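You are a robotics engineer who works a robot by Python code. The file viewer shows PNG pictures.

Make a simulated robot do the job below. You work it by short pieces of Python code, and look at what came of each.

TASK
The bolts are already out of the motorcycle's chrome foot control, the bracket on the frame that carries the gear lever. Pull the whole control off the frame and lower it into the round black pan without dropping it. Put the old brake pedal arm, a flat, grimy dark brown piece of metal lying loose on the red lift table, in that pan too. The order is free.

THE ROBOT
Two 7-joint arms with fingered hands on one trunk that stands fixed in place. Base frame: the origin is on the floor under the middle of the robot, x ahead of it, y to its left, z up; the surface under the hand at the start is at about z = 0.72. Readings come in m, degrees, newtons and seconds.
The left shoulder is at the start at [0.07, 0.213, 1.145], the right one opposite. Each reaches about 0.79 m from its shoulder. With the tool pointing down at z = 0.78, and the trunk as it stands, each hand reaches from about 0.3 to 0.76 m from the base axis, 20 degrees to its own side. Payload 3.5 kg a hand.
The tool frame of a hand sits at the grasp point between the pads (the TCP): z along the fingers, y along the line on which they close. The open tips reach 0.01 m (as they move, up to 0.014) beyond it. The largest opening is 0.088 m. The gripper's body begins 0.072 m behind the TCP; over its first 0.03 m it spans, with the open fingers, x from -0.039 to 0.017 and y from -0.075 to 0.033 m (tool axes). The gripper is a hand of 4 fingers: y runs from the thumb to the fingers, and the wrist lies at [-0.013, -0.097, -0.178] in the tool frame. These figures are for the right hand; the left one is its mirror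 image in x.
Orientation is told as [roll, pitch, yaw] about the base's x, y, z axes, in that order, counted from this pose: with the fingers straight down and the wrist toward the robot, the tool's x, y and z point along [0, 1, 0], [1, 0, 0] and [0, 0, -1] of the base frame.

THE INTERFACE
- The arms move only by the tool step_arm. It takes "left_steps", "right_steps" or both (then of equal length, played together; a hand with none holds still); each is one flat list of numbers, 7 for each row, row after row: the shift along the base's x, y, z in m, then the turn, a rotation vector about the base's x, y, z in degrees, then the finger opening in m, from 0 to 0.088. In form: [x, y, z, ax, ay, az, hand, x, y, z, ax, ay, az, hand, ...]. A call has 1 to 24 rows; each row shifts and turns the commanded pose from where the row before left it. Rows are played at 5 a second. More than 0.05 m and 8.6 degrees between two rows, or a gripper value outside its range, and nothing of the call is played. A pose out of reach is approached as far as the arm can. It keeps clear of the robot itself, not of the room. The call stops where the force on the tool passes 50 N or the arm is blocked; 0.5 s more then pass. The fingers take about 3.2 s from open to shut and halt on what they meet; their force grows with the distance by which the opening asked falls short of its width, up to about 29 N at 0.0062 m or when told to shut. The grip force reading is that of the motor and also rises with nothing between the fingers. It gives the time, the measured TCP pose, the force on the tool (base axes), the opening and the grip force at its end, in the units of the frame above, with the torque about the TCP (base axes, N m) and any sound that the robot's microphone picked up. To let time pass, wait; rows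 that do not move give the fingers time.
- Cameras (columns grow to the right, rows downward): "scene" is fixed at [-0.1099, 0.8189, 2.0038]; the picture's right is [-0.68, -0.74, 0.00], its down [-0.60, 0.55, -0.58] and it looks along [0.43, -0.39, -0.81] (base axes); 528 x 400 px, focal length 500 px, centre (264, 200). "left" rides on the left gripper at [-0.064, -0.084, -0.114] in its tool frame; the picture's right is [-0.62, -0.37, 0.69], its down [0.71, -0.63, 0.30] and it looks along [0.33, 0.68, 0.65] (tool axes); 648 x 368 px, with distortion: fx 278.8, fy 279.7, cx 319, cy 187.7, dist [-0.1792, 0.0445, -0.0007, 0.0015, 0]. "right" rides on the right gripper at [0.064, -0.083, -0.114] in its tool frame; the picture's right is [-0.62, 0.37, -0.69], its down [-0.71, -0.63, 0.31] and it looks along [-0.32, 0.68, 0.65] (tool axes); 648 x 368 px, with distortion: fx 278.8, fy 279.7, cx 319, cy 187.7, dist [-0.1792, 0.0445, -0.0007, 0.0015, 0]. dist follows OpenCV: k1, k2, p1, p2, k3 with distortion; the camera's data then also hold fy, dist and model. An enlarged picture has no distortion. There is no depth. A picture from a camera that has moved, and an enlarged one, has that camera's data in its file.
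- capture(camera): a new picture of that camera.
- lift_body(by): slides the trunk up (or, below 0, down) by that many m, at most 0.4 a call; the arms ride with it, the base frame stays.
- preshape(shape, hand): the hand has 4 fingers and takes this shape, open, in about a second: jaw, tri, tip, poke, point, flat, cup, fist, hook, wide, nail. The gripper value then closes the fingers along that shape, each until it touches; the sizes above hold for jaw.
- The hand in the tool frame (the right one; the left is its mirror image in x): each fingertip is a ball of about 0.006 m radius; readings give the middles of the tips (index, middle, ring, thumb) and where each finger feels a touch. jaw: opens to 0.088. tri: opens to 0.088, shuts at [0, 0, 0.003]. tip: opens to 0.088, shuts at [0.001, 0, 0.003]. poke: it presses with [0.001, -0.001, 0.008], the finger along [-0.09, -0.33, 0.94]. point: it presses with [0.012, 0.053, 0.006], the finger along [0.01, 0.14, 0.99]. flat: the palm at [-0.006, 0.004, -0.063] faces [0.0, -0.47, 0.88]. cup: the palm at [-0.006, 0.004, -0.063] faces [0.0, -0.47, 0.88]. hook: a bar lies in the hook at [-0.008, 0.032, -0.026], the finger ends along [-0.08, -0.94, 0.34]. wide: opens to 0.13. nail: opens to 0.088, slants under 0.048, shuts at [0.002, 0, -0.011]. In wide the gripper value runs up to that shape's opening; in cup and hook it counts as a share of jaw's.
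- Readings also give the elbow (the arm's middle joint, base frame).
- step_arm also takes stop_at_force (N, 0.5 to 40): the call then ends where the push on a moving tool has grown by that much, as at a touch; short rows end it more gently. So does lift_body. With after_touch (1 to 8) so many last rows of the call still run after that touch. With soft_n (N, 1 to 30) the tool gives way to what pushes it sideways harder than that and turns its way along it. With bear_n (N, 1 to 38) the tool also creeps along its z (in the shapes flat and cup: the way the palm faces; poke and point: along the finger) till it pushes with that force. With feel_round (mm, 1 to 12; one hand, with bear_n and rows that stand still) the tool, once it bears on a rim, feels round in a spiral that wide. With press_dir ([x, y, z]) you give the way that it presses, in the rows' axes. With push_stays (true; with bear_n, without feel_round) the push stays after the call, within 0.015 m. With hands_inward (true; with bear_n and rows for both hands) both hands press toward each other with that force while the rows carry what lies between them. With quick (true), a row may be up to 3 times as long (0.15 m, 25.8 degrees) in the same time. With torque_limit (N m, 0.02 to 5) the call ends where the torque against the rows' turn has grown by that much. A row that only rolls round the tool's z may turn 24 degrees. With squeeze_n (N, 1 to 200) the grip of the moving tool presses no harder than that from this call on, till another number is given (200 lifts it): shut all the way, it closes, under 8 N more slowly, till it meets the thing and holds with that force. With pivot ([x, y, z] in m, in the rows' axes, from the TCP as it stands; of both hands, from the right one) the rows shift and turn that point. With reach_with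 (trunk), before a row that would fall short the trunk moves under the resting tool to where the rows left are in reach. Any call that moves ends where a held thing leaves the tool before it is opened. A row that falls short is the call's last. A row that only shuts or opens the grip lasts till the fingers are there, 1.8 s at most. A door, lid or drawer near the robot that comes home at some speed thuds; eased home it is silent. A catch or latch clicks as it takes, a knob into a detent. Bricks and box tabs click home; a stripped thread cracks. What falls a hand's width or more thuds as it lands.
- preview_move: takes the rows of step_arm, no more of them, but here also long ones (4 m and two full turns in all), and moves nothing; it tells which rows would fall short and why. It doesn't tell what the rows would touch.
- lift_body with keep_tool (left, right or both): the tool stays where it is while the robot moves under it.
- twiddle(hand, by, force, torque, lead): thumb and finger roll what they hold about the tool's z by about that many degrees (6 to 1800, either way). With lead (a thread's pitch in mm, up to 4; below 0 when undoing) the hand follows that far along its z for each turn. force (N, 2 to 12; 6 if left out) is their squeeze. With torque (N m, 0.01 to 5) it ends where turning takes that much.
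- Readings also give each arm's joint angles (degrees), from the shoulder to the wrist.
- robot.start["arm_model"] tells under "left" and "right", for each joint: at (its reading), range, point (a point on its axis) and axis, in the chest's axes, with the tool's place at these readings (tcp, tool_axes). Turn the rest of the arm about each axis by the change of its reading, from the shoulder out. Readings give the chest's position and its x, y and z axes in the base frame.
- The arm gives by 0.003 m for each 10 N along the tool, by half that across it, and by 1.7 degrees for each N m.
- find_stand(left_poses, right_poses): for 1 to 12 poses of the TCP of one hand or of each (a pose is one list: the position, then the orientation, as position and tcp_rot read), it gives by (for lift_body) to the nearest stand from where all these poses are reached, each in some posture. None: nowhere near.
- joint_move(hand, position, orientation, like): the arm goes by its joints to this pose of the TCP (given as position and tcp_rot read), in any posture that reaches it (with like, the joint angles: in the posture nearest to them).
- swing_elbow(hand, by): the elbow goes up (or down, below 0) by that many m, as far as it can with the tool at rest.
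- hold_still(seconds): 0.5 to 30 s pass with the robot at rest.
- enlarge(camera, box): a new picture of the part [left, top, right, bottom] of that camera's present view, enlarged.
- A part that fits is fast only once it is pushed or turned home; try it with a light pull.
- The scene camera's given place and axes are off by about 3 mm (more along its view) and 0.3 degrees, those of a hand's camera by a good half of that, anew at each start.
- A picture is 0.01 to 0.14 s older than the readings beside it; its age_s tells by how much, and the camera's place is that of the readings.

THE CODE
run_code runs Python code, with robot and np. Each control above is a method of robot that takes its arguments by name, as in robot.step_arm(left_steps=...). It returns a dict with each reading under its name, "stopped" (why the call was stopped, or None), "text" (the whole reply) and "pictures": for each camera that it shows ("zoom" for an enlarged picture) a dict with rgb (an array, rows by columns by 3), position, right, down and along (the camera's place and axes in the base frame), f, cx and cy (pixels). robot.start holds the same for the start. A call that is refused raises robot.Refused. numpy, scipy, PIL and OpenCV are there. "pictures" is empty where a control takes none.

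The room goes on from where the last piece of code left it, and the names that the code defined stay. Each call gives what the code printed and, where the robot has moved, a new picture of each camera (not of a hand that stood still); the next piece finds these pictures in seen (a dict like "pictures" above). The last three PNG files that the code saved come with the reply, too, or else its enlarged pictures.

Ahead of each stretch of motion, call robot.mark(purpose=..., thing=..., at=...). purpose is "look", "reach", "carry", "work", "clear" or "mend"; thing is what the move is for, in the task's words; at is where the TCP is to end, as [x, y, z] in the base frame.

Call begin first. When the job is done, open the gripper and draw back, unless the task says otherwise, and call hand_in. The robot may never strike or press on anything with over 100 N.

Request:
begin()

```text
The code runs in /workdir/runs/start0.
time_s: 0.0
left_position: [0.3608, 0.4327, 1.1775]
left_tcp_rot: [-0.1, 0.0, 0.0]
left_contact_force: [0.2, -1.1, 0.0]
left_wrist_torque: [0.0, 0.02, -0.01]
left_width: 0.0876
left_grasp_force: 0.1
left_shape: jaw
left_fingertips: [[-0.005, 0.0493, 0.002], [0.0093, 0.0496, 0.0029], [0.0232, 0.0504, -0.0006], [0.0001, -0.0506, 0.0014]]
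left_joint angles: [168.0, -4.2, -73.1, 110.9, -61.8, -33.2, -19.0]
left_elbow: [0.1416, 0.2199, 1.4319]
right_position: [0.5592, 0.0323, 1.2203]
right_tcp_rot: [0.0, 0.1, 0.1]
right_contact_force: [0.0, 0.7, 0.1]
right_wrist_torque: [-0.01, 0.03, -0.03]
right_width: 0.0876
right_grasp_force: 0.1
right_shape: jaw
right_fingertips: [[0.0052, 0.0486, 0.0025], [-0.0082, 0.0502, 0.0029], [-0.0229, 0.0499, -0.0004], [-0.0002, -0.0502, 0.001]]
right_joint angles: [145.8, -12.9, 53.2, 52.6, 66.7, -38.9, -22.4]
right_elbow: [0.2444, -0.1264, 1.3703]
trunk travel left (down, up): [-0.708, 0.132]
chest position: [0.0019, 0.0009, 1.1448]
chest axes: [[1.0, 0.0004, -0.0024], [-0.0004, 1.0, -0.0014], [0.0024, 0.0014, 1.0]]
at 0 s; pictures: scene, right, left
```

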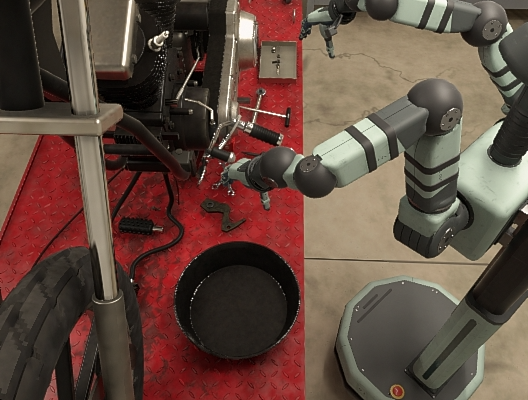

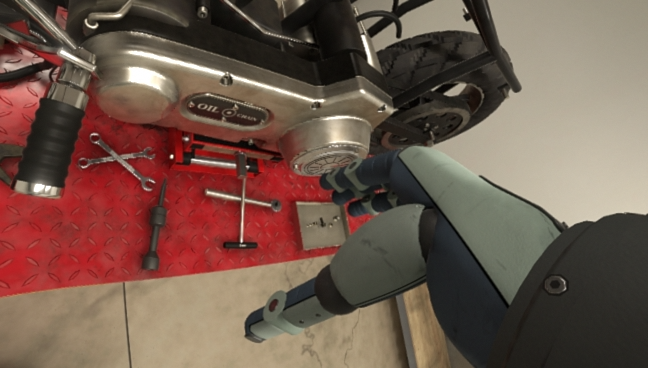

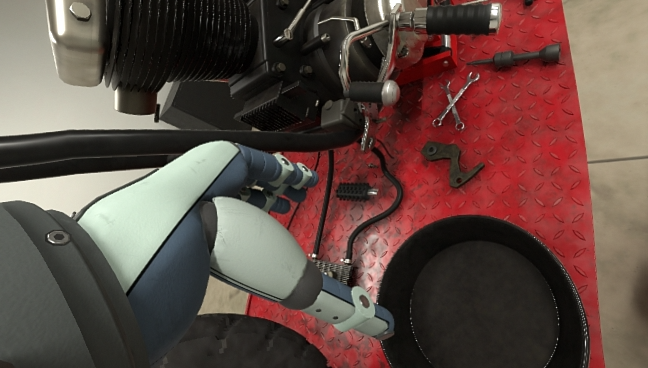

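```python
import json
print(robot.start.keys())
for k,p in robot.start['pictures'].items():
    print(k,{a:(b if a!='rgb' else b.shape) for a,b in p.items()})
print(robot.start['arm_model'])
from PIL import Image
Z={}
def zoom(cam,box,name):
    r=robot.enlarge(camera=cam,box=box)
    p=r['pictures']['zoom']; Z[name]=p
    Image.fromarray(p['rgb']).save(name+'.png')
    print(name,{a:(b if a!='rgb' else b.shape) for a,b in p.items()})
    return p
zoom('scene',[180,95,310,205],'s1')
zoom('left',[310,0,520,170],'l1')
zoom('right',[0,0,200,210],'r1')
```

```text
dict_keys(['stopped', 'text', 'time_s', 'left_position', 'left_tcp_rot', 'left_contact_force', 'left_wrist_torque', 'left_width', 'left_grasp_force', 'left_shape', 'left_fingertips', 'left_joint angles', 'left_elbow', 'right_position', 'right_tcp_rot', 'right_contact_force', 'right_wrist_torque', 'right_width', 'right_grasp_force', 'right_shape', 'right_fingertips', 'right_joint angles', 'right_elbow', 'trunk travel left (down, up)', 'chest position', 'chest axes', 'pictures', 'arm_model'])
scene {'position': array([-0.1099,  0.8189,  2.0038]), 'right': array([-0.6759, -0.737 ,  0.    ]), 'down': array([-0.6006,  0.5508, -0.5796]), 'along': array([ 0.4272, -0.3918, -0.8149]), 'f': 499.8, 'cx': 264.0, 'cy': 200.0, 'age_s': 0.029, 'rgb': (400, 528, 3)}
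right {'position': array([0.4775, 0.0951, 1.336 ]), 'right': array([ 0.3698, -0.6197,  0.6923]), 'down': array([-0.6305, -0.7146, -0.3029]), 'along': array([ 0.6825, -0.3246, -0.655 ]), 'f': 278.8, 'cx': 319.0, 'cy': 187.7, 'fy': 279.7, 'dist': array([-0.1792,  0.0445, -0.0007,  0.0015,  0.    ]), 'model': 'radial', 'age_s': 0.032, 'rgb': (368, 648, 3)}
left {'position': array([0.2779, 0.3672, 1.2934]), 'right': array([-0.3674, -0.6212, -0.6921]), 'down': array([-0.6312,  0.7132, -0.305 ]), 'along': array([ 0.6831,  0.3248, -0.6542]), 'f': 278.8, 'cx': 319.0, 'cy': 187.7, 'fy': 279.7, 'dist': array([-0.1792,  0.0445, -0.0007,  0.0015,  0.    ]), 'model': 'radial', 'age_s': 0.035, 'rgb': (368, 648, 3)}
{'left': {'at': [167.99, -4.23, -73.12, 110.92, -61.79, -33.23, -18.98], 'range': [[-66.0, 170.0], [-23.0, 147.0], [-147.0, 147.0], [2.0, 144.0], [-84.0, 84.0], [-115.0, 115.0], [-172.0, 172.0]], 'point': [[0.0672, 0.1438, 0.0005], [0.0672, 0.2113, 0.0006], [0.0854, 0.2046, 0.087], [0.1364, 0.2167, 0.2889], [0.1906, 0.428, 0.2404], [0.257, 0.4409, 0.2149], [0.2903, 0.441, 0.1711]], 'axis': [[0.0, -1.0, -0.0014], [-0.9786, -0.0003, 0.2057], [-0.2051, 0.0752, -0.9758], [-0.932, 0.2893, 0.2182], [0.2983, 0.2705, 0.9154], [0.2592, -0.9459, 0.1951], [-0.605, -0.0016, 0.7962]], 'slides': [False, False, False, False, False, False, False], 'tcp': [0.3546, 0.4287, 0.0374], 'tool_axes': [[-0.0002, 1.0, 0.0018], [1.0, 0.0002, 0.004], [0.004, 0.0018, -1.0]]}, 'right': {'at': [145.78, -12.86, 53.17, 52.64, 66.73, -38.89, -22.39], 'range': [[-66.0, 170.0], [-23.0, 147.0], [-147.0, 147.0], [2.0, 144.0], [-84.0, 84.0], [-115.0, 115.0], [-172.0, 172.0]], 'point': [[0.0672, -0.147, 0.0001], [0.0672, -0.2145, 0.0], [0.1156, -0.1949, 0.0715], [0.2399, -0.1266, 0.2245], [0.3888, 0.0321, 0.2752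], [0.4563, 0.0149, 0.2557], [0.4896, 0.015, 0.2119]], 'axis': [[0.0, -1.0, -0.0014], [0.8283, 0.0008, -0.5603], [0.5463, 0.2214, 0.8078], [-0.7377, 0.584, 0.3388], [-0.1934, 0.298, -0.9348], [-0.3028, -0.9244, -0.232], [0.6049, 0.0017, -0.7963]], 'slides': [False, False, False, False, False, False, False], 'tcp': [0.5539, 0.0279, 0.0783], 'tool_axes': [[-0.0005, 1.0, 0.0018], [1.0, 0.0005, 0.0039], [0.0039, 0.0018, -1.0]]}}
s1 {'position': array([-0.1099,  0.8189,  2.0038]), 'right': array([-0.6759, -0.737 ,  0.    ]), 'down': array([-0.6006,  0.5508, -0.5796]), 'along': array([ 0.4272, -0.3918, -0.8149]), 'f': 1817.5, 'cx': 333.1, 'cy': 381.8, 'age_s': 0.029, 'rgb': (400, 528, 3)}
l1 {'position': array([0.2779, 0.3672, 1.2934]), 'right': array([-0.3674, -0.6212, -0.6921]), 'down': array([-0.6312,  0.7132, -0.305 ]), 'along': array([ 0.6831,  0.3248, -0.6542]), 'f': 507.9, 'cx': 116.3, 'cy': 404.1, 'age_s': 0.035, 'rgb': (372, 648, 3)}
r1 {'position': array([0.4775, 0.0951, 1.336 ]), 'right': array([ 0.3698, -0.6197,  0.6923]), 'down': array([-0.6305, -0.7146, -0.3029]), 'along': array([ 0.6825, -0.3246, -0.655 ]), 'f': 409.0, 'cx': 586.5, 'cy': 331.4, 'age_s': 0.032, 'rgb': (372, 648, 3)}
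at 0 s; pictures: s1.png, l1.png, r1.png
```

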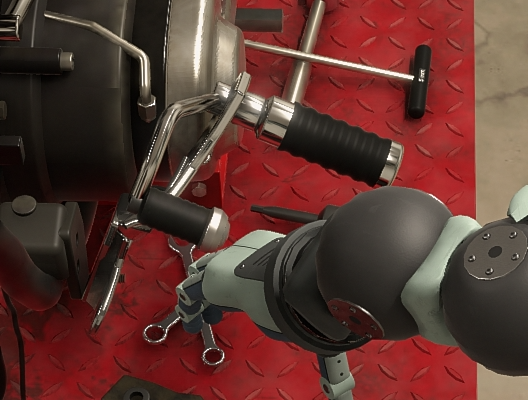

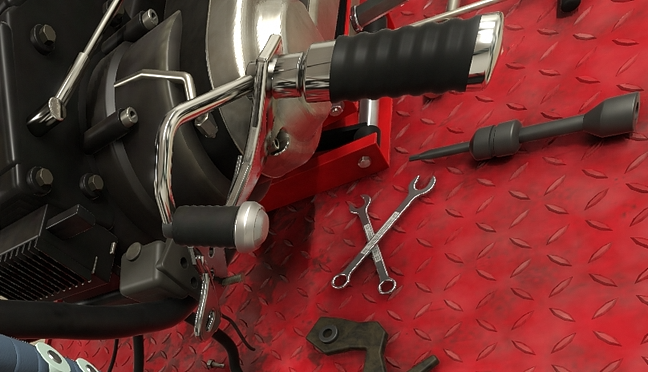

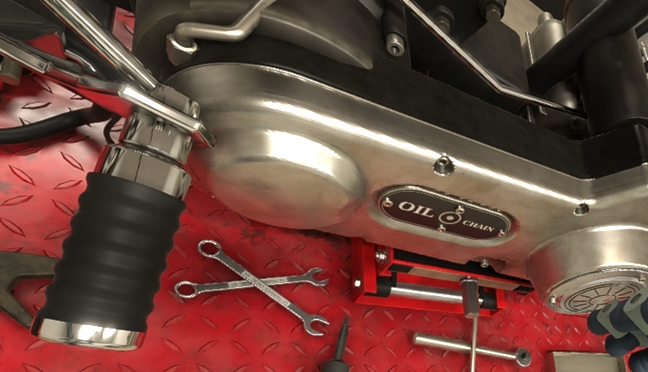

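```python
zoom('scene',[180,130,260,200],'s2')
zoom('left',[335,75,415,165],'l2')
zoom('left',[405,125,505,200],'l3')
```

```text
s2 {'position': array([-0.1099,  0.8189,  2.0038]), 'right': array([-0.6759, -0.737 ,  0.    ]), 'down': array([-0.6006,  0.5508, -0.5796]), 'along': array([ 0.4272, -0.3918, -0.8149]), 'f': 2856.0, 'cx': 515.4, 'cy': 400.0, 'age_s': 0.029, 'rgb': (400, 528, 3)}
l2 {'position': array([0.2779, 0.3672, 1.2934]), 'right': array([-0.3674, -0.6212, -0.6921]), 'down': array([-0.6312,  0.7132, -0.305 ]), 'along': array([ 0.6831,  0.3248, -0.6542]), 'f': 1086.3, 'cx': 96.2, 'cy': 460.3, 'age_s': 0.035, 'rgb': (372, 648, 3)}
l3 {'position': array([0.2779, 0.3672, 1.2934]), 'right': array([-0.3674, -0.6212, -0.6921]), 'down': array([-0.6312,  0.7132, -0.305 ]), 'along': array([ 0.6831,  0.3248, -0.6542]), 'f': 1267.5, 'cx': -337.7, 'cy': 310.8, 'age_s': 0.035, 'rgb': (372, 648, 3)}
at 0 s; pictures: s2.png, l2.png, l3.png
```

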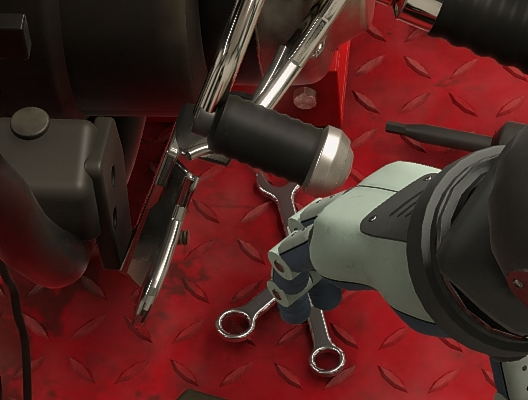

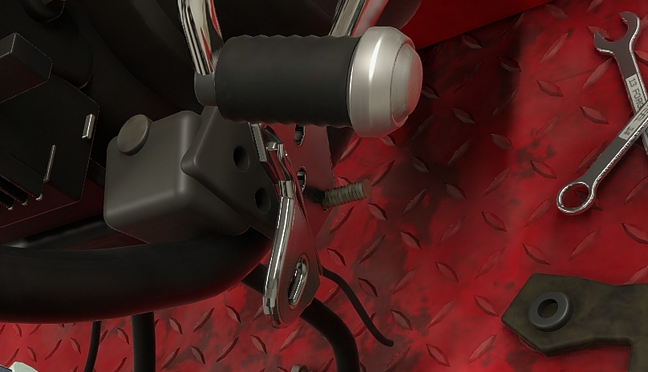

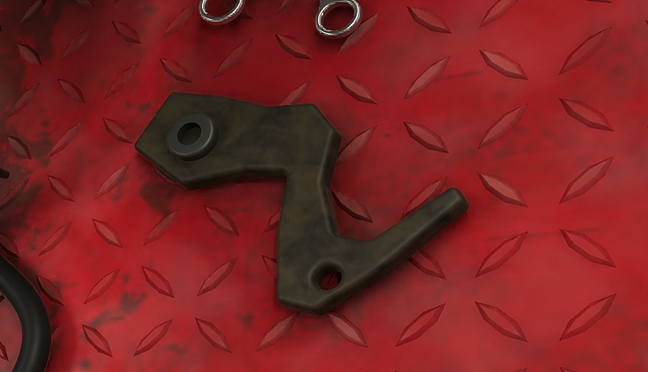

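```python
zoom('scene',[185,180,265,245],'s3')
zoom('scene',[155,225,320,375],'s4')
zoom('scene',[215,100,300,165],'s5')
```

```text
s3 {'position': array([-0.1099,  0.8189,  2.0038]), 'right': array([-0.6759, -0.737 ,  0.    ]), 'down': array([-0.6006,  0.5508, -0.5796]), 'along': array([ 0.4272, -0.3918, -0.8149]), 'f': 3075.7, 'cx': 504.0, 'cy': 123.1, 'age_s': 0.029, 'rgb': (400, 528, 3)}
s4 {'position': array([-0.1099,  0.8189,  2.0038]), 'right': array([-0.6759, -0.737 ,  0.    ]), 'down': array([-0.6006,  0.5508, -0.5796]), 'along': array([ 0.4272, -0.3918, -0.8149]), 'f': 1332.8, 'cx': 334.7, 'cy': -66.7, 'age_s': 0.029, 'rgb': (400, 528, 3)}
s5 {'position': array([-0.1099,  0.8189,  2.0038]), 'right': array([-0.6759, -0.737 ,  0.    ]), 'down': array([-0.6006,  0.5508, -0.5796]), 'along': array([ 0.4272, -0.3918, -0.8149]), 'f': 3075.7, 'cx': 304.0, 'cy': 615.4, 'age_s': 0.029, 'rgb': (400, 528, 3)}
at 0 s; pictures: s3.png, s4.png, s5.png
```

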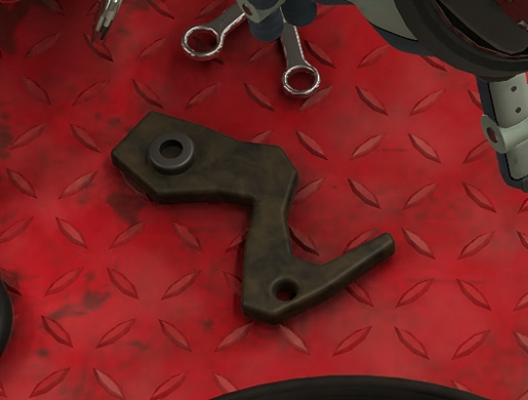

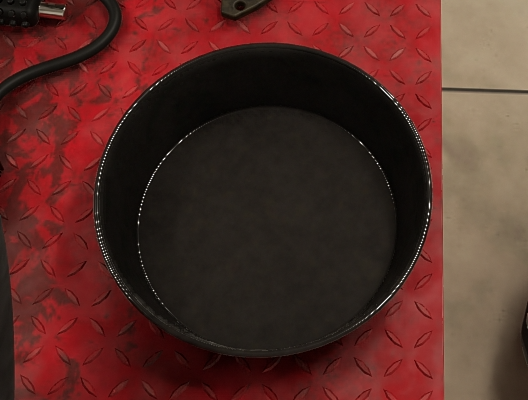

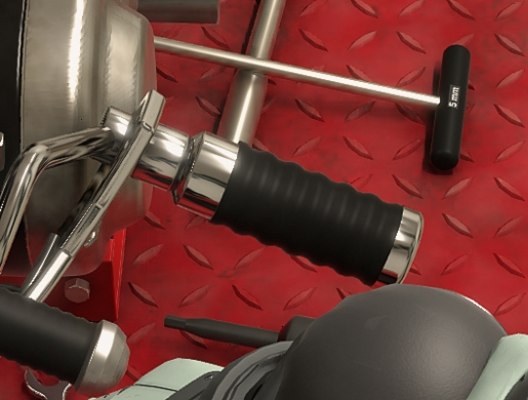

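```python
import cv2
np.set_printoptions(precision=4,suppress=True)
def ray(p,u,v):
    if 'dist' in p and p.get('dist') is not None:
        K=np.array([[p['f'],0,p['cx']],[0,p.get('fy',p['f']),p['cy']],[0,0,1]])
        x,y=cv2.undistortPointsIter(np.array([[[u,v]]],float),K,np.array(p['dist']),None,None,(3,100,1e-9))[0,0]
    else:
        x=(u-p['cx'])/p['f']; y=(v-p['cy'])/p.get('fy',p['f'])
    d=x*np.array(p['right'])+y*np.array(p['down'])+np.array(p['along'])
    return np.array(p['position']),d/np.linalg.norm(d)
def tri(*obs):
    A=np.zeros((3,3));b=np.zeros(3);rs=[]
    for n,u,v in obs:
        o,d=ray(Z[n] if isinstance(n,str) else n,u,v);M=np.eye(3)-np.outer(d,d);A+=M;b+=M@o;rs.append((o,M))
    X=np.linalg.solve(A,b)
    return X,[round(float(np.linalg.norm(M@(X-o))),4) for o,M in rs]
def onz(n,u,v,z):
    o,d=ray(Z[n] if isinstance(n,str) else n,u,v);return o+d*(z-o[2])/d[2]
def proj(n,X):
    p=Z[n] if isinstance(n,str) else n
    q=np.array(X)-p['position'];x=q@p['right']/(q@p['along']);y=q@p['down']/(q@p['along'])
    if p.get('dist') is not None:
        k1,k2,p1,p2,k3=p['dist'];r2=x*x+y*y;s=1+k1*r2+k2*r2*r2
        x,y=x*s+2*p1*x*y+p2*(r2+2*x*x),y*s+p1*(r2+2*y*y)+2*p2*x*y
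    return np.array([p['f']*x+p['cx'],p.get('fy',p['f'])*y+p['cy']])
print('brake boss',tri(('s3',171,149),('l3',189,132)))
print('brake hole',tri(('s3',284,290),('l3',326,275)))
print('brake tip',tri(('s3',390,241),('l3',460,198)))
print('wrench ring1',tri(('s3',202,41),('l3',221,4)))
print('wrench ring2',tri(('s3',301,79),('l3',338,17),('r1',185,290)))
print('wrench ring1',tri(('s3',202,41),('l3',221,4),('r1',208,248)))
print('peg end',tri(('s5',410,248),('l1',490,50),('r1',86,338)))
print('peg rubber start',tri(('s5',232,183),('l1',332,70),('r1',135,192)))
print('peg rubber end',tri(('s5',392,245),('l1',472,54),('r1',90,322)))
print('plate top',tri(('s5',155,93),('l1',275,37),('r1',212,140)))
print('shift end',tri(('s2',338,162),('l2',405,80)))
print('shift start',tri(('s2',220,123),('l2',218,78)))
print('plate low tip',tri(('s2',141,320),('l2',280,325)))
print('stud end',tri(('s2',187,238),('l2',365,190)))
print('frame hole1',tri(('s2',112,176),('l2',241,158)))
print('frame hole2',tri(('s2',115,217),('l2',263,199)))
print('block cap',tri(('s2',30,120),('l2',132,133)))
```

```text
brake boss (array([0.6515, 0.3471, 0.7477]), [0.0021, 0.0021])
brake hole (array([0.556 , 0.3557, 0.7367]), [0.0024, 0.0024])
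brake tip (array([0.5417, 0.2992, 0.7372]), [0.0019, 0.0019])
wrench ring1 (array([0.6933, 0.2924, 0.7458]), [0.0012, 0.0012])
wrench ring2 (array([0.6562, 0.2626, 0.7226]), [0.0031, 0.0021, 0.0015])
wrench ring1 (array([0.7048, 0.2883, 0.7313]), [0.0035, 0.0019, 0.0023])
peg end (array([0.522 , 0.1834, 1.0191]), [0.0044, 0.0029, 0.0017])
peg rubber start (array([0.5844, 0.2296, 1.0459]), [0.0049, 0.0051, 0.0018])
peg rubber end (array([0.5281, 0.1887, 1.0208]), [0.0048, 0.003, 0.002])
plate top (array([0.6272, 0.2321, 1.0682]), [0.0029, 0.0043, 0.002])
shift end (array([0.531 , 0.3351, 1.0577]), [0.0001, 0.0001])
shift start (array([0.5652, 0.3697, 1.0839]), [0.0019, 0.0019])
plate low tip (array([0.5702, 0.4224, 0.9857]), [0.001, 0.001])
stud end (array([0.6133, 0.3649, 0.9563]), [0.0012, 0.0012])
frame hole1 (array([0.6334, 0.387 , 1.0017]), [0.0012, 0.0012])
frame hole2 (array([0.6257, 0.3938, 0.9849]), [0.0013, 0.0013])
block cap (array([0.661 , 0.4075, 1.0324]), [0.0008, 0.0008])
at 0 s; pictures: none, as the robot has not moved
```

```python
zoom('left',[345,95,395,150],'l4')
zoom('scene',[188,145,228,190],'s6')
zoom('right',[0,0,110,120],'r2')
```

```text
l4 {'position': array([0.2779, 0.3672, 1.2934]), 'right': array([-0.3674, -0.6212, -0.6921]), 'down': array([-0.6312,  0.7132, -0.305 ]), 'along': array([ 0.6831,  0.3248, -0.6542]), 'f': 1798.0, 'cx': -13.4, 'cy': 615.2, 'age_s': 0.035, 'rgb': (372, 648, 3)}
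s6 {'position': array([-0.1099,  0.8189,  2.0038]), 'right': array([-0.6759, -0.737 ,  0.    ]), 'down': array([-0.6006,  0.5508, -0.5796]), 'along': array([ 0.4272, -0.3918, -0.8149]), 'f': 4442.7, 'cx': 761.8, 'cy': 488.9, 'age_s': 0.029, 'rgb': (400, 528, 3)}
r2 {'position': array([0.4775, 0.0951, 1.336 ]), 'right': array([ 0.3698, -0.6197,  0.6923]), 'down': array([-0.6305, -0.7146, -0.3029]), 'along': array([ 0.6825, -0.3246, -0.655 ]), 'f': 681.6, 'cx': 977.4, 'cy': 558.3, 'age_s': 0.032, 'rgb': (372, 648, 3)}
at 0 s; pictures: l4.png, s6.png, r2.png
```

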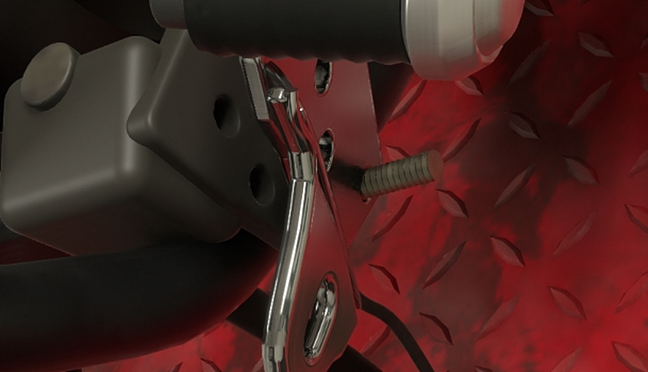

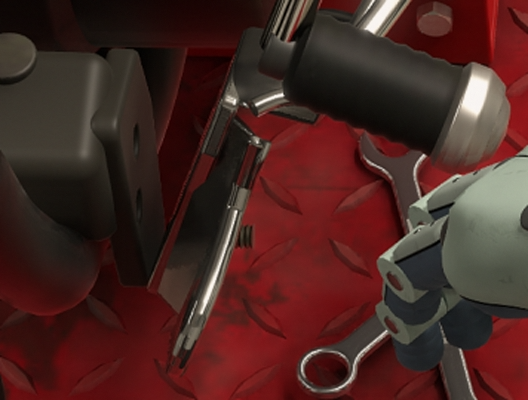

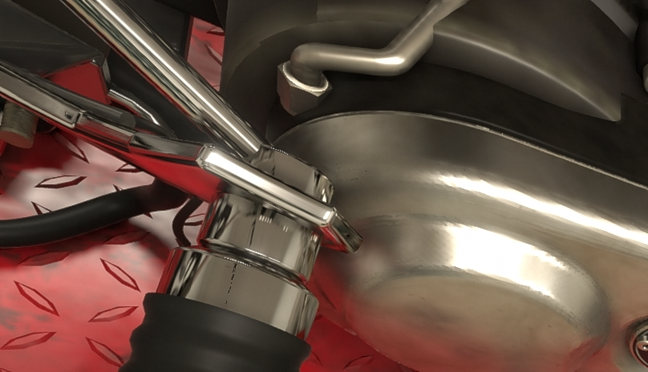

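```python
zoom('left',[335,0,435,90],'l5')
zoom('left',[385,0,510,50],'l6')
zoom('right',[0,60,110,205],'r3')
```

```text
l5 {'position': array([0.2779, 0.3672, 1.2934]), 'right': array([-0.3674, -0.6212, -0.6921]), 'down': array([-0.6312,  0.7132, -0.305 ]), 'along': array([ 0.6831,  0.3248, -0.6542]), 'f': 936.8, 'cx': 77.9, 'cy': 706.5, 'age_s': 0.035, 'rgb': (372, 648, 3)}
l6 {'position': array([0.2779, 0.3672, 1.2934]), 'right': array([-0.3674, -0.6212, -0.6921]), 'down': array([-0.6312,  0.7132, -0.305 ]), 'along': array([ 0.6831,  0.3248, -0.6542]), 'f': 1164.2, 'cx': -290.7, 'cy': 948.9, 'age_s': 0.035, 'rgb': (372, 648, 3)}
r3 {'position': array([0.4775, 0.0951, 1.336 ]), 'right': array([ 0.3698, -0.6197,  0.6923]), 'down': array([-0.6305, -0.7146, -0.3029]), 'along': array([ 0.6825, -0.3246, -0.655 ]), 'f': 587.6, 'cx': 842.6, 'cy': 326.3, 'age_s': 0.032, 'rgb': (372, 648, 3)}
at 0 s; pictures: l5.png, l6.png, r3.png
```

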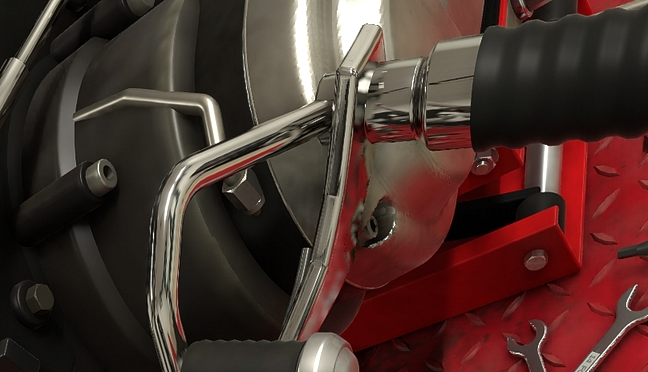

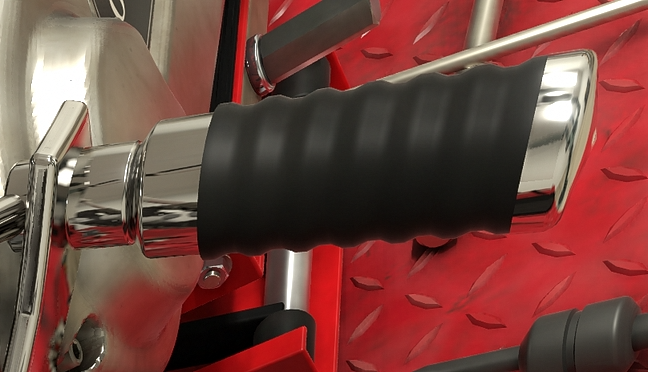

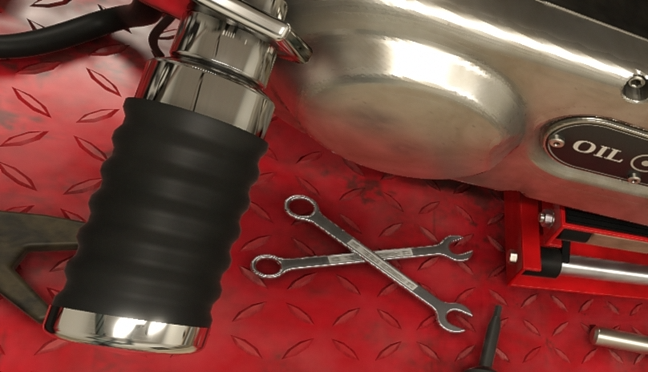

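```python
def projN(p,X):
    q=X-p['position'];w=q@p['along'];x=q@p['right']/w;y=q@p['down']/w
    if p.get('dist') is not None:
        k1,k2,p1,p2,k3=p['dist'];r2=x*x+y*y;s=1+k1*r2+k2*r2*r2
        x,y=x*s+2*p1*x*y+p2*(r2+2*x*x),y*s+p1*(r2+2*y*y)+2*p2*x*y
    return p['f']*x+p['cx'],p.get('fy',p['f'])*y+p['cy']
def ortho(p,z,x0,x1,y0,y1,res=0.0005):
    p=Z[p] if isinstance(p,str) else p
    xs=np.arange(x1,x0,-res);ys=np.arange(y1,y0,-res)
    X=np.stack([*np.meshgrid(xs,ys,indexing='ij'),np.full((len(xs),len(ys)),z)],-1)
    u,v=projN(p,X)
    return cv2.remap(p['rgb'],(u-0.5).astype('f4'),(v-0.5).astype('f4'),cv2.INTER_CUBIC)
def zq(cam,box,name):
    Z[name]=robot.enlarge(camera=cam,box=box)['pictures']['zoom'];return Z[name]
zq('left',[400,40,590,200],'lw');zq('scene',[190,130,310,240],'sw');zq('right',[0,110,200,300],'rw')
ims=[ortho(n,0.72,0.42,0.8,0.05,0.42,0.0008) for n in ['sw','lw','rw']]
Image.fromarray(np.hstack(ims)).save('o.png')
```

```text
at 0 s; pictures: o.png
```

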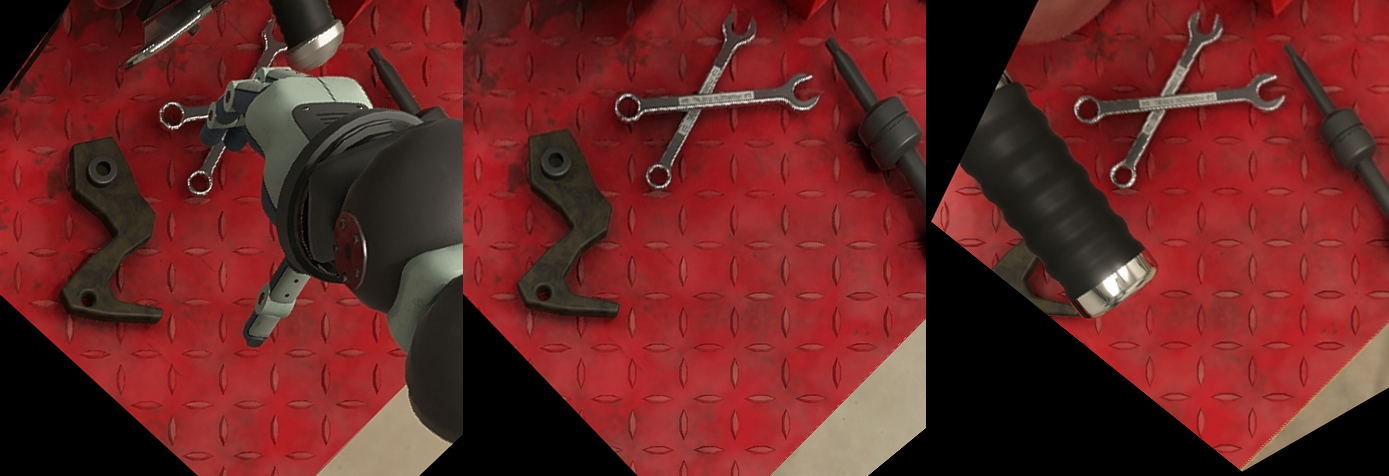

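```python
from scipy.spatial.transform import Rotation as R
from scipy.optimize import least_squares
def g(im): 
    a=cv2.cvtColor(im,cv2.COLOR_RGB2GRAY).astype('f4');return a-cv2.GaussianBlur(a,(0,0),8)
def shift(a,b,x,y,z=0.72,h=0.03,m=0.015,res=0.0004):
    A=g(ortho(a,z,x-h,x+h,y-h,y+h,res));B=g(ortho(b,z,x-h-m,x+h+m,y-h-m,y+h+m,res))
    c=cv2.matchTemplate(B,A,cv2.TM_CCOEFF_NORMED);i,j=np.unravel_index(c.argmax(),c.shape)
    return np.array([m-i*res,m-j*res]),c.max()
for x,y in [(0.49,0.25),(0.48,0.18),(0.62,0.25),(0.71,0.36),(0.57,0.25)]:
    print('l->s',x,y,shift('lw','sw',x,y))
for x,y in [(0.5,0.18),(0.6,0.14),(0.66,0.18),(0.76,0.28),(0.56,0.1)]:
    print('l->r',x,y,shift('lw','rw',x,y))
```

```text
l->s 0.49 0.25 (array([-0.0046, -0.0026]), np.float32(0.88303506))
l->s 0.48 0.18 (array([-0.0046, -0.0026]), np.float32(0.9201258))
l->s 0.62 0.25 (array([-0.005 , -0.0022]), np.float32(0.79053164))
l->s 0.71 0.36 (array([-0.005 , -0.0022]), np.float32(0.40985698))
l->s 0.57 0.25 (array([-0.0046, -0.0022]), np.float32(0.7645774))
l->r 0.5 0.18 (array([ 0.001 , -0.0026]), np.float32(0.8566769))
l->r 0.6 0.14 (array([ 0.0014, -0.0034]), np.float32(0.85642135))
l->r 0.66 0.18 (array([ 0.0018, -0.0034]), np.float32(0.79757947))
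l->r 0.76 0.28 (array([ 0.003 , -0.0038]), np.float32(0.3727814))
l->r 0.56 0.1 (array([ 0.001, -0.003]), np.float32(0.8369087))
at 0 s; pictures: none, as the robot has not moved
```

```python
camof={n:('s' if n[0]=='s' else 'l' if n[0]=='l' else 'r') for n in Z}
Z0={n:dict(p) for n,p in Z.items()}
obs=[]
for b,pts in [('sw',[(0.49,0.25),(0.48,0.18),(0.62,0.25),(0.71,0.36),(0.57,0.25)]),('rw',[(0.5,0.18),(0.6,0.14),(0.66,0.18),(0.56,0.1),(0.65,0.23)])]:
    for x,y in pts:
        s,c=shift('lw',b,x,y)
        obs.append(([('lw',*proj('lw',[x,y,0.72])),(b,*proj(b,[x+s[0],y+s[1],0.72]))],True))
obs+=[([('s3',171,149),('l3',189,132)],False),([('s6',7,53),('l4',47,73)],False),([('s6',137,141),('l4',227,116)],False),([('s6',139,204),('l4',262,185)],False),
      ([('s3',301,79),('l3',338,17),('r3',266,266)],False)]
def corr(p,c):
    q=dict(p);Rm=R.from_rotvec(c[3:]).as_matrix()
    q['position']=p['position']+c[:3]
    for k in ['right','down','along']:q[k]=Rm@p[k]
    return q
def res(v):
    C=dict(s=v[0:6],l=v[6:12],r=v[12:18]);zt=v[18];out=[]
    for k,sp,sa in [('s',.003,.3),('l',.0017,.17),('r',.0017,.17)]:
        out+=list(C[k][:3]/sp)+list(np.degrees(C[k][3:])/sa)
    out.append((zt-0.72)/0.004)
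    for ob,tab in obs:
        X,e=tri(*[(corr(Z0[n],C[camof[n]]),u,w) for n,u,w in ob])
        if tab:
            Ps=[onz(corr(Z0[n],C[camof[n]]),u,w,zt) for n,u,w in ob];out+=list((Ps[0]-Ps[1])[:2]/0.0005)
        else:
            for n,u,w in ob:
                o,d=ray(corr(Z0[n],C[camof[n]]),u,w);out+=list(np.cross(X-o,d)/0.0005)
    return np.array(out)
v0=np.zeros(19);v0[18]=0.72
sol=least_squares(res,v0,x_scale=0.002);v=sol.x;print(v,sol.cost)
C=dict(s=v[0:6],l=v[6:12],r=v[12:18])
for n in Z0:Z[n]=corr(Z0[n],C[camof[n]])
print('brake boss',tri(('s3',171,149),('l3',189,132)))
print('brake hole',tri(('s3',284,290),('l3',326,275)))
print('stud end',tri(('s6',251,237),('l4',436,165),('r2',14,140)))
print('frame hole1',tri(('s6',137,141),('l4',227,116)))
print('frame hole2',tri(('s6',139,204),('l4',262,185)))
# peg silhouettes
sil={'s5':[(243,143),(268,152),(297,166),(323,177),(349,187),(375,196),(402,207),(213,220),(240,233),(265,245),(290,255),(315,264),(342,274),(370,284)],
 'l6':[(222,102),(275,96),(325,88),(378,81),(430,73),(485,65),(540,57),(205,258),(270,250),(322,247),(375,243),(425,238),(505,233)],
 'r3':[(126,98),(113,132),(102,165),(90,198),(78,232),(66,268),(53,303),(268,141),(259,177),(250,205),(240,233),(231,263),(221,295),(210,326)]}
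def cyl(v,sil):
    a=v[:3];d=np.array([np.cos(v[3])*np.cos(v[4]),np.sin(v[3])*np.cos(v[4]),np.sin(v[4])]);out=[]
    for n,pts in sil.items():
        for u,w in pts:
            o,r=ray(n,u,w);c=np.cross(r,d);out.append(abs((a-o)@c)/np.linalg.norm(c)-v[5])
    return out,d
a0=np.array([0.556,0.21,1.03])
s=least_squares(lambda v:cyl(v,sil)[0]+[(v[:3]-a0)@cyl(v,sil)[1]],[*a0,np.radians(216),-0.3,0.02]);print(s.x,np.degrees(s.x[3:5]),np.round(s.fun*1000,1))
pa=s.x[:3];pd=cyl(s.x,sil)[1];print(pa,pd)
def along_axis(n,u,w,a,d):
    o,r=ray(n,u,w);t=np.linalg.lstsq(np.c_[d,-r],o-a,rcond=None)[0];return t[0]
for n,pts in sil.items():print(n,[round(along_axis(n,u,w,pa,pd),4) for u,w in pts])
```

```text
[ 0.0007  0.0001  0.0007  0.0006 -0.0027  0.0003 -0.0003 -0.0004  0.0008
 -0.003  -0.0005  0.0005  0.0001  0.0004 -0.001   0.0001  0.0003 -0.0005
  0.7201] 9.234638683892683
brake boss (array([0.661 , 0.3444, 0.738 ]), [0.0004, 0.0004])
brake hole (array([0.5626, 0.3537, 0.7295]), [0.0002, 0.0002])
stud end (array([0.6245, 0.3615, 0.9463]), [0.0003, 0.0005, 0.0003])
frame hole1 (array([0.6396, 0.3857, 0.9981]), [0.0002, 0.0002])
frame hole2 (array([0.6326, 0.3929, 0.9807]), [0.0, 0.0])
Traceback (most recent call last):
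  File "code9", line 49, in <module>
    s=least_squares(lambda v:cyl(v,sil)[0]+[(v[:3]-a0)@cyl(v,sil)[1]],[*a0,np.radians(216),-0.3,0.02]);print(s.x,np.degrees(s.x[3:5]),np.round(s.fun*1000,1))
  File "code9", line 49, in <lambda>
    s=least_squares(lambda v:cyl(v,sil)[0]+[(v[:3]-a0)@cyl(v,sil)[1]],[*a0,np.radians(216),-0.3,0.02]);print(s.x,np.degrees(s.x[3:5]),np.round(s.fun*1000,1))
                             ~~~^^^^^^^
  File "code9", line 46, in cyl
    o,r=ray(n,u,w);c=np.cross(r,d);out.append(abs((a-o)@c)/np.linalg.norm(c)-v[5])
        ~~~^^^^^^^
  File "code4", line 9, in ray
    x=(u-p['cx'])/p['f']; y=(v-p['cy'])/p.get('fy',p['f'])
         ~^^^^^^
TypeError: string indices must be integers, not 'str'
at 0 s; pictures: none, as the robot has not moved
```

```python
_ray=ray
def ray(p,u,v): return _ray(Z[p] if isinstance(p,str) else p,u,v)
def along_axis(n,u,w,a,d):
    o,r=ray(n,u,w);t=np.linalg.lstsq(np.c_[d,-r],o-a,rcond=None)[0];return t[0]
def fitcyl(sil,a0,az,el,r):
    a0=np.array(a0)
    s=least_squares(lambda v:cyl(v,sil)[0]+[(v[:3]-a0)@cyl(v,sil)[1]],[*a0,np.radians(az),np.radians(el),r]);print(s.x,np.degrees(s.x[3:5]),np.round(s.fun*1000,1))
    pa=s.x[:3];pd=cyl(s.x,sil)[1];print(pa,pd)
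    for n,pts in sil.items():print(n,np.array([along_axis(n,u,w,pa,pd) for u,w in pts]))
    return pa,pd,s.x[5]
pa,pd,pr=fitcyl(sil,[0.556,0.21,1.03],216,-15,0.02)
print('shift peg')
sil2={'s6':[(320,13),(395,43),(465,68),(287,100),(360,128),(430,155)],'l2':[(230,38),(290,37),(352,37),(225,118),(290,124),(348,127)]}
sa,sd,sr=fitcyl(sil2,[0.55,0.35,1.07],216,-15,0.012)
# frame directions from the table edge
e1=onz('s4',441,5,0.72);e2=onz('s4',443,395,0.72);print('edge',e1,e2,np.degrees(np.arctan2(*(e2-e1)[1::-1])))
print('stud base (l4) on z',onz('l4',362,183,0.9463),onz('l4',436,165,0.9463))
# pan
rim=[(265,43),(330,55),(395,100),(431,200),(405,280),(340,337),(255,357),(170,333),(112,270),(94,205),(110,140),(170,74)]
bot=[(270,106),(340,125),(385,175),(397,230),(137,225),(150,180),(195,128),(150,285),(180,328)]
zq('left',[365,205,600,368],'lp');Z0['lp']=dict(Z['lp']);Z['lp']=corr(Z0['lp'],C['l']);Image.fromarray(Z['lp']['rgb']).save('lp.png')
def circ(n,pts,z):
    P=np.array([onz(n,u,w,z)[:2] for u,w in pts]);s=least_squares(lambda v:np.linalg.norm(P-v[:2],axis=1)-v[2],[*P.mean(0),0.1]);return s.x,np.abs(s.fun).max()
for z in [0.8,0.82,0.84,0.86]:print(z,circ('s4',rim,z))
print('bot',circ('s4',bot,0.725))
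```

```text
[ 0.5577  0.2069  1.0313  3.7624 -0.3441  0.0183] [215.5723 -19.7135] [-0.8 -0.3 -1.2 -1.3 -1.1 -0.4 -0.4 -0.9 -0.   0.7  0.7  0.3 -0.1 -0.6
  0.6  0.3  0.5  0.4  0.5  0.5  0.6 -0.  -0.7 -0.4 -0.3 -0.5 -0.1  0.1
  0.3  0.2  0.3  0.3  0.2  0.3 -0.1  0.6  0.5  0.2  0.4  0.4  0.1 -0. ]
[0.5577 0.2069 1.0313] [-0.7657 -0.5476 -0.3373]
s5 [-0.0384 -0.0271 -0.0133 -0.0012  0.0108  0.0227  0.0353 -0.0382 -0.0254
 -0.0135 -0.0019  0.0095  0.022   0.0349]
l6 [-0.0408 -0.0273 -0.0152 -0.0027  0.009   0.0209  0.0324 -0.0408 -0.0234
 -0.01    0.0031  0.015   0.0333]
r3 [-0.0397 -0.0268 -0.0146 -0.0024  0.0099  0.0226  0.0349 -0.0409 -0.0259
 -0.0142 -0.0025  0.0097  0.0226  0.035 ]
shift peg
[ 0.5541  0.347   1.0605  3.6741 -0.2105  0.0129] [210.513  -12.0595] [ 0.3 -0.2  0.2 -0.1  0.   0.2 -0.5  0.   0.2 -0.3  0.2 -0.   0. ]
[0.5541 0.347  1.0605] [-0.8425 -0.4965 -0.2089]
s6 [-0.0315 -0.0091  0.0116 -0.0318 -0.01    0.0109]
l2 [-0.0378 -0.0154  0.0061 -0.0375 -0.0125  0.008 ]
edge [0.4125 0.1804 0.72  ] [0.1021 0.4899 0.72  ] 135.08842291050254
stud base (l4) on z [0.6415 0.3773 0.9463] [0.6251 0.3617 0.9463]
0.8 (array([0.3473, 0.4985, 0.1639]), np.float64(0.001368426462088762))
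0.82 (array([0.3398, 0.5038, 0.1612]), np.float64(0.0013457042295568211))
0.84 (array([0.3322, 0.5092, 0.1585]), np.float64(0.001322981995632494))
0.86 (array([0.3246, 0.5145, 0.1557]), np.float64(0.0013002597634554636))
bot (array([0.3449, 0.5004, 0.1334]), np.float64(0.0026688497822797697))
at 0 s; pictures: lp.png
```

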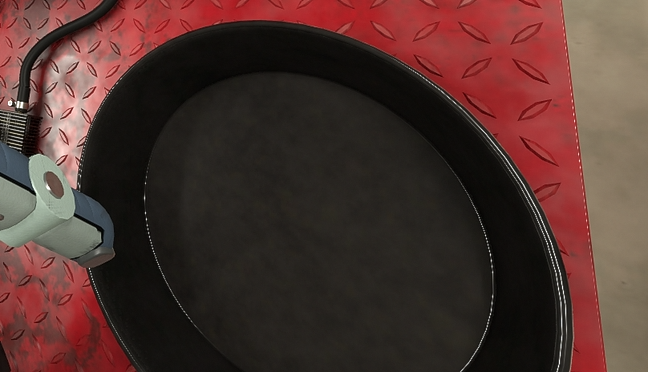

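```python
rimL=[(255,21),(180,33),(120,75),(85,140),(350,35),(440,85),(510,160),(555,240),(573,330),(100,300)]
botL=[(270,72),(200,90),(155,145),(145,200),(165,275),(220,340),(400,120),(465,190),(493,275),(475,350)]
for z in [0.79,0.8,0.81,0.82]:print(z,circ('lp',rimL,z),circ('s4',rim,z))
for z in [0.72,0.725,0.73]:print(z,circ('lp',botL,z),circ('s4',bot,z))
OUT=np.array([-1,-1,0])/2**.5;FWD=np.array([-1,1,0])/2**.5;UP=np.array([0,0,1.])
ST=np.array([0.6248,0.3616,0.9463])
def bk(X): q=np.array(X)-ST;return np.array([q@FWD,q@OUT,q@UP])
F={'top tip':tri(('s5',156,95),('l6',73,103),('r2',352,243)),
'top corner':tri(('s5',146,128),('l6',45,158),('r2',328,216)),
'low tip':tri(('s6',178,365),('l2',280,322)),
'corner a':tri(('s6',258,143),('l4',283,97)),
'bend':tri(('s6',238,200),('l4',301,168)),
'lever bend':tri(('s5',32,155),('l5',180,178)),
'shift end':tri(('s6',500,128),('l2',412,83)),
'hole1':tri(('s6',137,141),('l4',227,116)),
'hole2':tri(('s6',139,204),('l4',262,185)),
'nut':tri(('s1',147,108),('l5',243,190),('r2',303,88)),
}
for k,(X,e) in F.items():print(k,X,bk(X),e)
print('peg mid',bk(pa),'dir',pd@FWD,pd@OUT,pd[2])
print('peg at plate',along_axis('l6',45,200,pa,pd),along_axis('r2',268,188,pa,pd),'end',along_axis('l6',585,140,pa,pd),along_axis('s5',413,250,pa,pd))
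zoom('scene',[150,0,330,200],'sbig')
zoom('left',[200,0,460,190],'lbig')
zoom('right',[0,0,60,80],'r4')
for n in ['sbig','lbig','r4']:Z0[n]=dict(Z[n]);Z[n]=corr(Z0[n],C[n[0]])
```

```text
0.79 (array([0.35  , 0.5034, 0.1691]), np.float64(0.002223462247646718)) (array([0.3511, 0.4959, 0.1653]), np.float64(0.001379787578212499))
0.8 (array([0.3486, 0.5007, 0.1657]), np.float64(0.002179362450250688)) (array([0.3473, 0.4985, 0.1639]), np.float64(0.001368426462088762))
0.81 (array([0.3471, 0.498 , 0.1624]), np.float64(0.002135262651687425)) (array([0.3436, 0.5012, 0.1625]), np.float64(0.0013570653452432135))
0.82 (array([0.3457, 0.4953, 0.159 ]), np.float64(0.002091162853598172)) (array([0.3398, 0.5038, 0.1612]), np.float64(0.0013457042295568211))
0.72 (array([0.3487, 0.4994, 0.1316]), np.float64(0.0034699941454768846)) (array([0.3467, 0.4992, 0.1339]), np.float64(0.002679279194867351))
0.725 (array([0.3481, 0.4982, 0.1304]), np.float64(0.0034397776511835565)) (array([0.3449, 0.5004, 0.1334]), np.float64(0.0026688497822797697))
0.73 (array([0.3475, 0.4971, 0.1293]), np.float64(0.003409561156122509)) (array([0.3431, 0.5017, 0.1329]), np.float64(0.002658420370271336))
top tip [0.6277 0.2316 1.0693] [-0.094   0.0899  0.123 ] [0.0007, 0.0042, 0.0039]
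top corner [0.6272 0.2438 1.0639] [-0.085   0.0816  0.1176] [0.0063, 0.0064, 0.0029]
low tip [0.578  0.4213 0.9803] [ 0.0753 -0.0091  0.034 ] [0.0002, 0.0002]
corner a [0.5945 0.3728 1.0263] [0.0294 0.0135 0.08  ] [0.0001, 0.0001]
bend [0.595  0.3821 1.008 ] [0.0356 0.0066 0.0617] [0.0003, 0.0003]
lever bend [0.5988 0.3196 1.1154] [-0.0113  0.0481  0.1691] [0.0002, 0.0002]
shift end [0.5323 0.333  1.0548] [0.0452 0.0857 0.1085] [0.0002, 0.0002]
hole1 [0.6396 0.3857 0.9981] [ 0.0066 -0.0275  0.0518] [0.0002, 0.0002]
hole2 [0.6326 0.3929 0.9807] [ 0.0166 -0.0277  0.0344] [0.0, 0.0]
nut [0.6677 0.2939 1.0483] [-0.0782  0.0176  0.102 ] [0.0012, 0.001, 0.0006]
peg mid [-0.0619  0.1569  0.085 ] dir 0.15420301802113595 0.9286754914168734 -0.3373177446782214
peg at plate -0.08918865599472997 -0.0864670056656166 end 0.04599744344845128 0.04677102438883876
sbig {'position': array([-0.1099,  0.8189,  2.0038]), 'right': array([-0.6759, -0.737 ,  0.    ]), 'down': array([-0.6006,  0.5508, -0.5796]), 'along': array([ 0.4272, -0.3918, -0.8149]), 'f': 999.6, 'cx': 312.0, 'cy': 400.0, 'age_s': 0.029, 'rgb': (400, 528, 3)}
lbig {'position': array([0.2779, 0.3672, 1.2934]), 'right': array([-0.3674, -0.6212, -0.6921]), 'down': array([-0.6312,  0.7132, -0.305 ]), 'along': array([ 0.6831,  0.3248, -0.6542]), 'f': 480.6, 'cx': 302.0, 'cy': 367.8, 'age_s': 0.035, 'rgb': (372, 648, 3)}
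r4 {'position': array([0.4775, 0.0951, 1.336 ]), 'right': array([ 0.3698, -0.6197,  0.6923]), 'down': array([-0.6305, -0.7146, -0.3029]), 'along': array([ 0.6825, -0.3246, -0.655 ]), 'f': 1044.1, 'cx': 1497.3, 'cy': 855.3, 'age_s': 0.032, 'rgb': (372, 648, 3)}
at 0 s; pictures: sbig.png, lbig.png, r4.png
```

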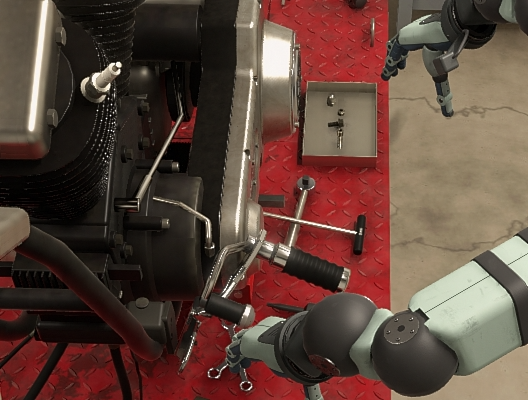

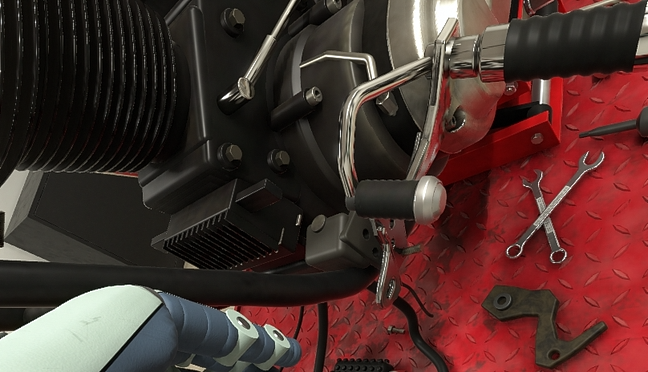

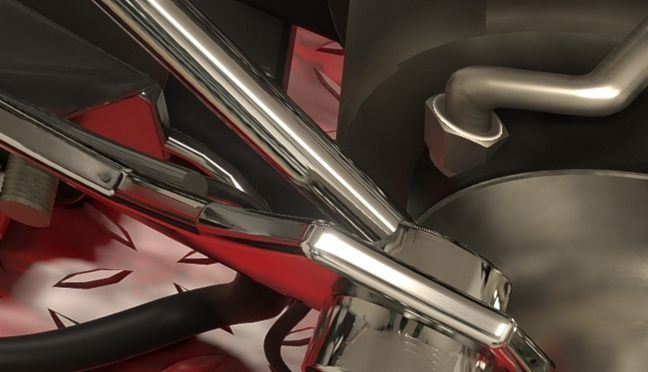

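```python
def zc(cam,box,name,save=True):
    zq(cam,box,name);Z0[name]=dict(Z[name])
    if cam=='scene':Z[name]=corr(Z0[name],C['s'])
    if save:Image.fromarray(Z[name]['rgb']).save(name+'.png')
zc('scene',[290,0,375,65],'sh')
zc('right',[230,130,560,360],'rh')
zc('scene',[205,135,345,220],'sh2')
```

```text
at 0 s; pictures: sh.png, rh.png, sh2.png
```

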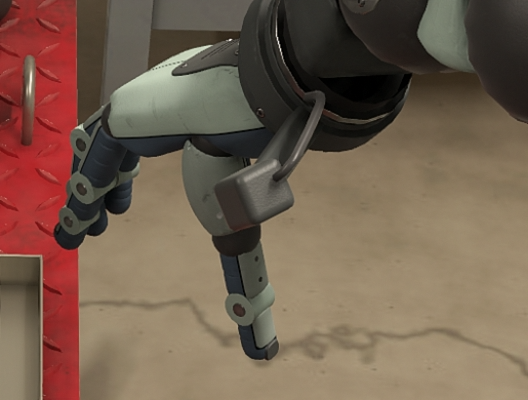

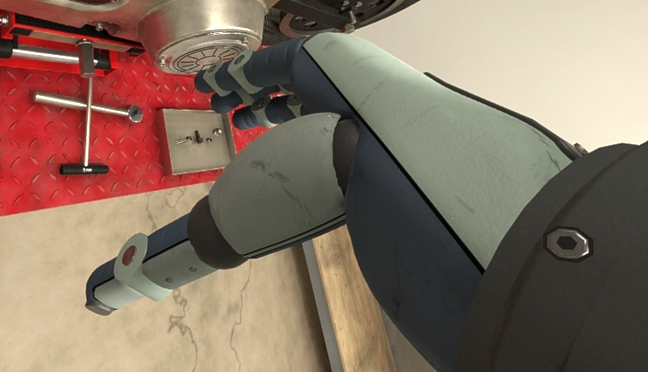

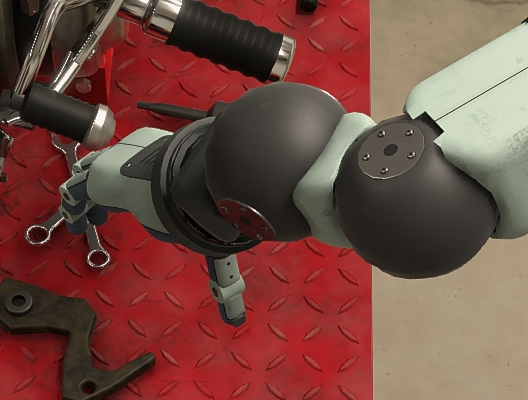

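```python
B0=np.array([[0,1,0],[1,0,0],[0,0,-1.]]).T
def rot2M(rpy): return R.from_euler('xyz',rpy,degrees=True).as_matrix()@B0
def M2rot(M): return R.from_matrix(M@B0.T).as_euler('xyz',degrees=True)
S=robot.start
pR=np.array(S['right_position']);MR=rot2M(S['right_tcp_rot'])
for k,a,b in [('thumb IP',(238,310),(129,254)),('thumb tip',(262,355),(95,305)),('thumb MCP',(236,243),(212,235)),('idx PIP',(81,144),(241,57)),('idx DIP',(82,188),(213,63)),('idx knuckle',(113,100),(305,42)),('idx knuckle2',(110,135),(305,42)),('thumb base',(195,142),(335,115)),('screw',(261,112),(568,243)),('a',(82,188),(241,57)),('b',(69,220),(213,63))]:
    X,e=tri(('sh',*a),('rh',*b));print(k,MR.T@(X-pR),e)
for t in S['right_fingertips']:print(proj('sh',pR+MR@t),proj('rh',pR+MR@t))
def onx(n,u,w,x):
    o,d=ray(n,u,w);o=MR.T@(o-pR);d=MR.T@d;return o+d*(x-o[0])/d[0]
for k,a in [('j1',(81,144)),('j2',(82,188)),('j3',(69,220)),('palm1',(140,155)),('palm2',(183,147)),('thumb in1',(183,170)),('thumb in2',(212,238)),('thumb in3',(226,295)),('thumb in4',(244,352))]:
    print(k,onx('sh',*a,0.015),onx('sh',*a,0.005))
```

```text
thumb IP [ 0.0055 -0.0431 -0.0162] [0.0009, 0.0009]
thumb tip [-0.0014 -0.0539  0.0021] [0.0023, 0.0023]
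thumb MCP [-0.0018 -0.0329 -0.0382] [0.0015, 0.0015]
idx PIP [ 0.0045  0.0478 -0.0344] [0.0076, 0.0076]
idx DIP [ 0.0143  0.0355 -0.0282] [0.0052, 0.0052]
idx knuckle [ 0.0034  0.0361 -0.0636] [0.0047, 0.0047]
idx knuckle2 [ 0.0124  0.0251 -0.0642] [0.0012, 0.0012]
thumb base [ 0.0122 -0.0168 -0.081 ] [0.0002, 0.0002]
screw [ 0.0155 -0.0503 -0.1121] [0.0008, 0.0008]
a [ 0.0098  0.0407 -0.0304] [0.0007, 0.0007]
b [ 0.0105  0.0461 -0.0127] [0.0005, 0.0005]
[ 71.5519 241.9081] [197.5544  79.2306]
[ 91.842  227.0078] [214.5439  96.7559]
[118.0691 205.3541] [236.4085 115.6221]
[259.1528 347.8807] [ 97.7028 283.5175]
j1 [ 0.015   0.0381 -0.0535] [ 0.005   0.0473 -0.0441]
j2 [ 0.015   0.036  -0.0346] [ 0.005   0.0451 -0.0249]
j3 [ 0.015   0.0418 -0.0166] [ 0.005   0.051  -0.0067]
palm1 [ 0.015   0.0072 -0.0645] [ 0.005   0.016  -0.0552]
palm2 [ 0.015  -0.0138 -0.0788] [ 0.005  -0.0053 -0.0697]
thumb in1 [ 0.015  -0.0149 -0.0693] [ 0.005  -0.0064 -0.0601]
thumb in2 [ 0.015  -0.0327 -0.0485] [ 0.005  -0.0244 -0.039 ]
thumb in3 [ 0.015  -0.0427 -0.0279] [ 0.005  -0.0346 -0.0182]
thumb in4 [ 0.015  -0.055  -0.0081] [ 0.005 -0.047  0.002]
at 0 s; pictures: none, as the robot has not moved
```

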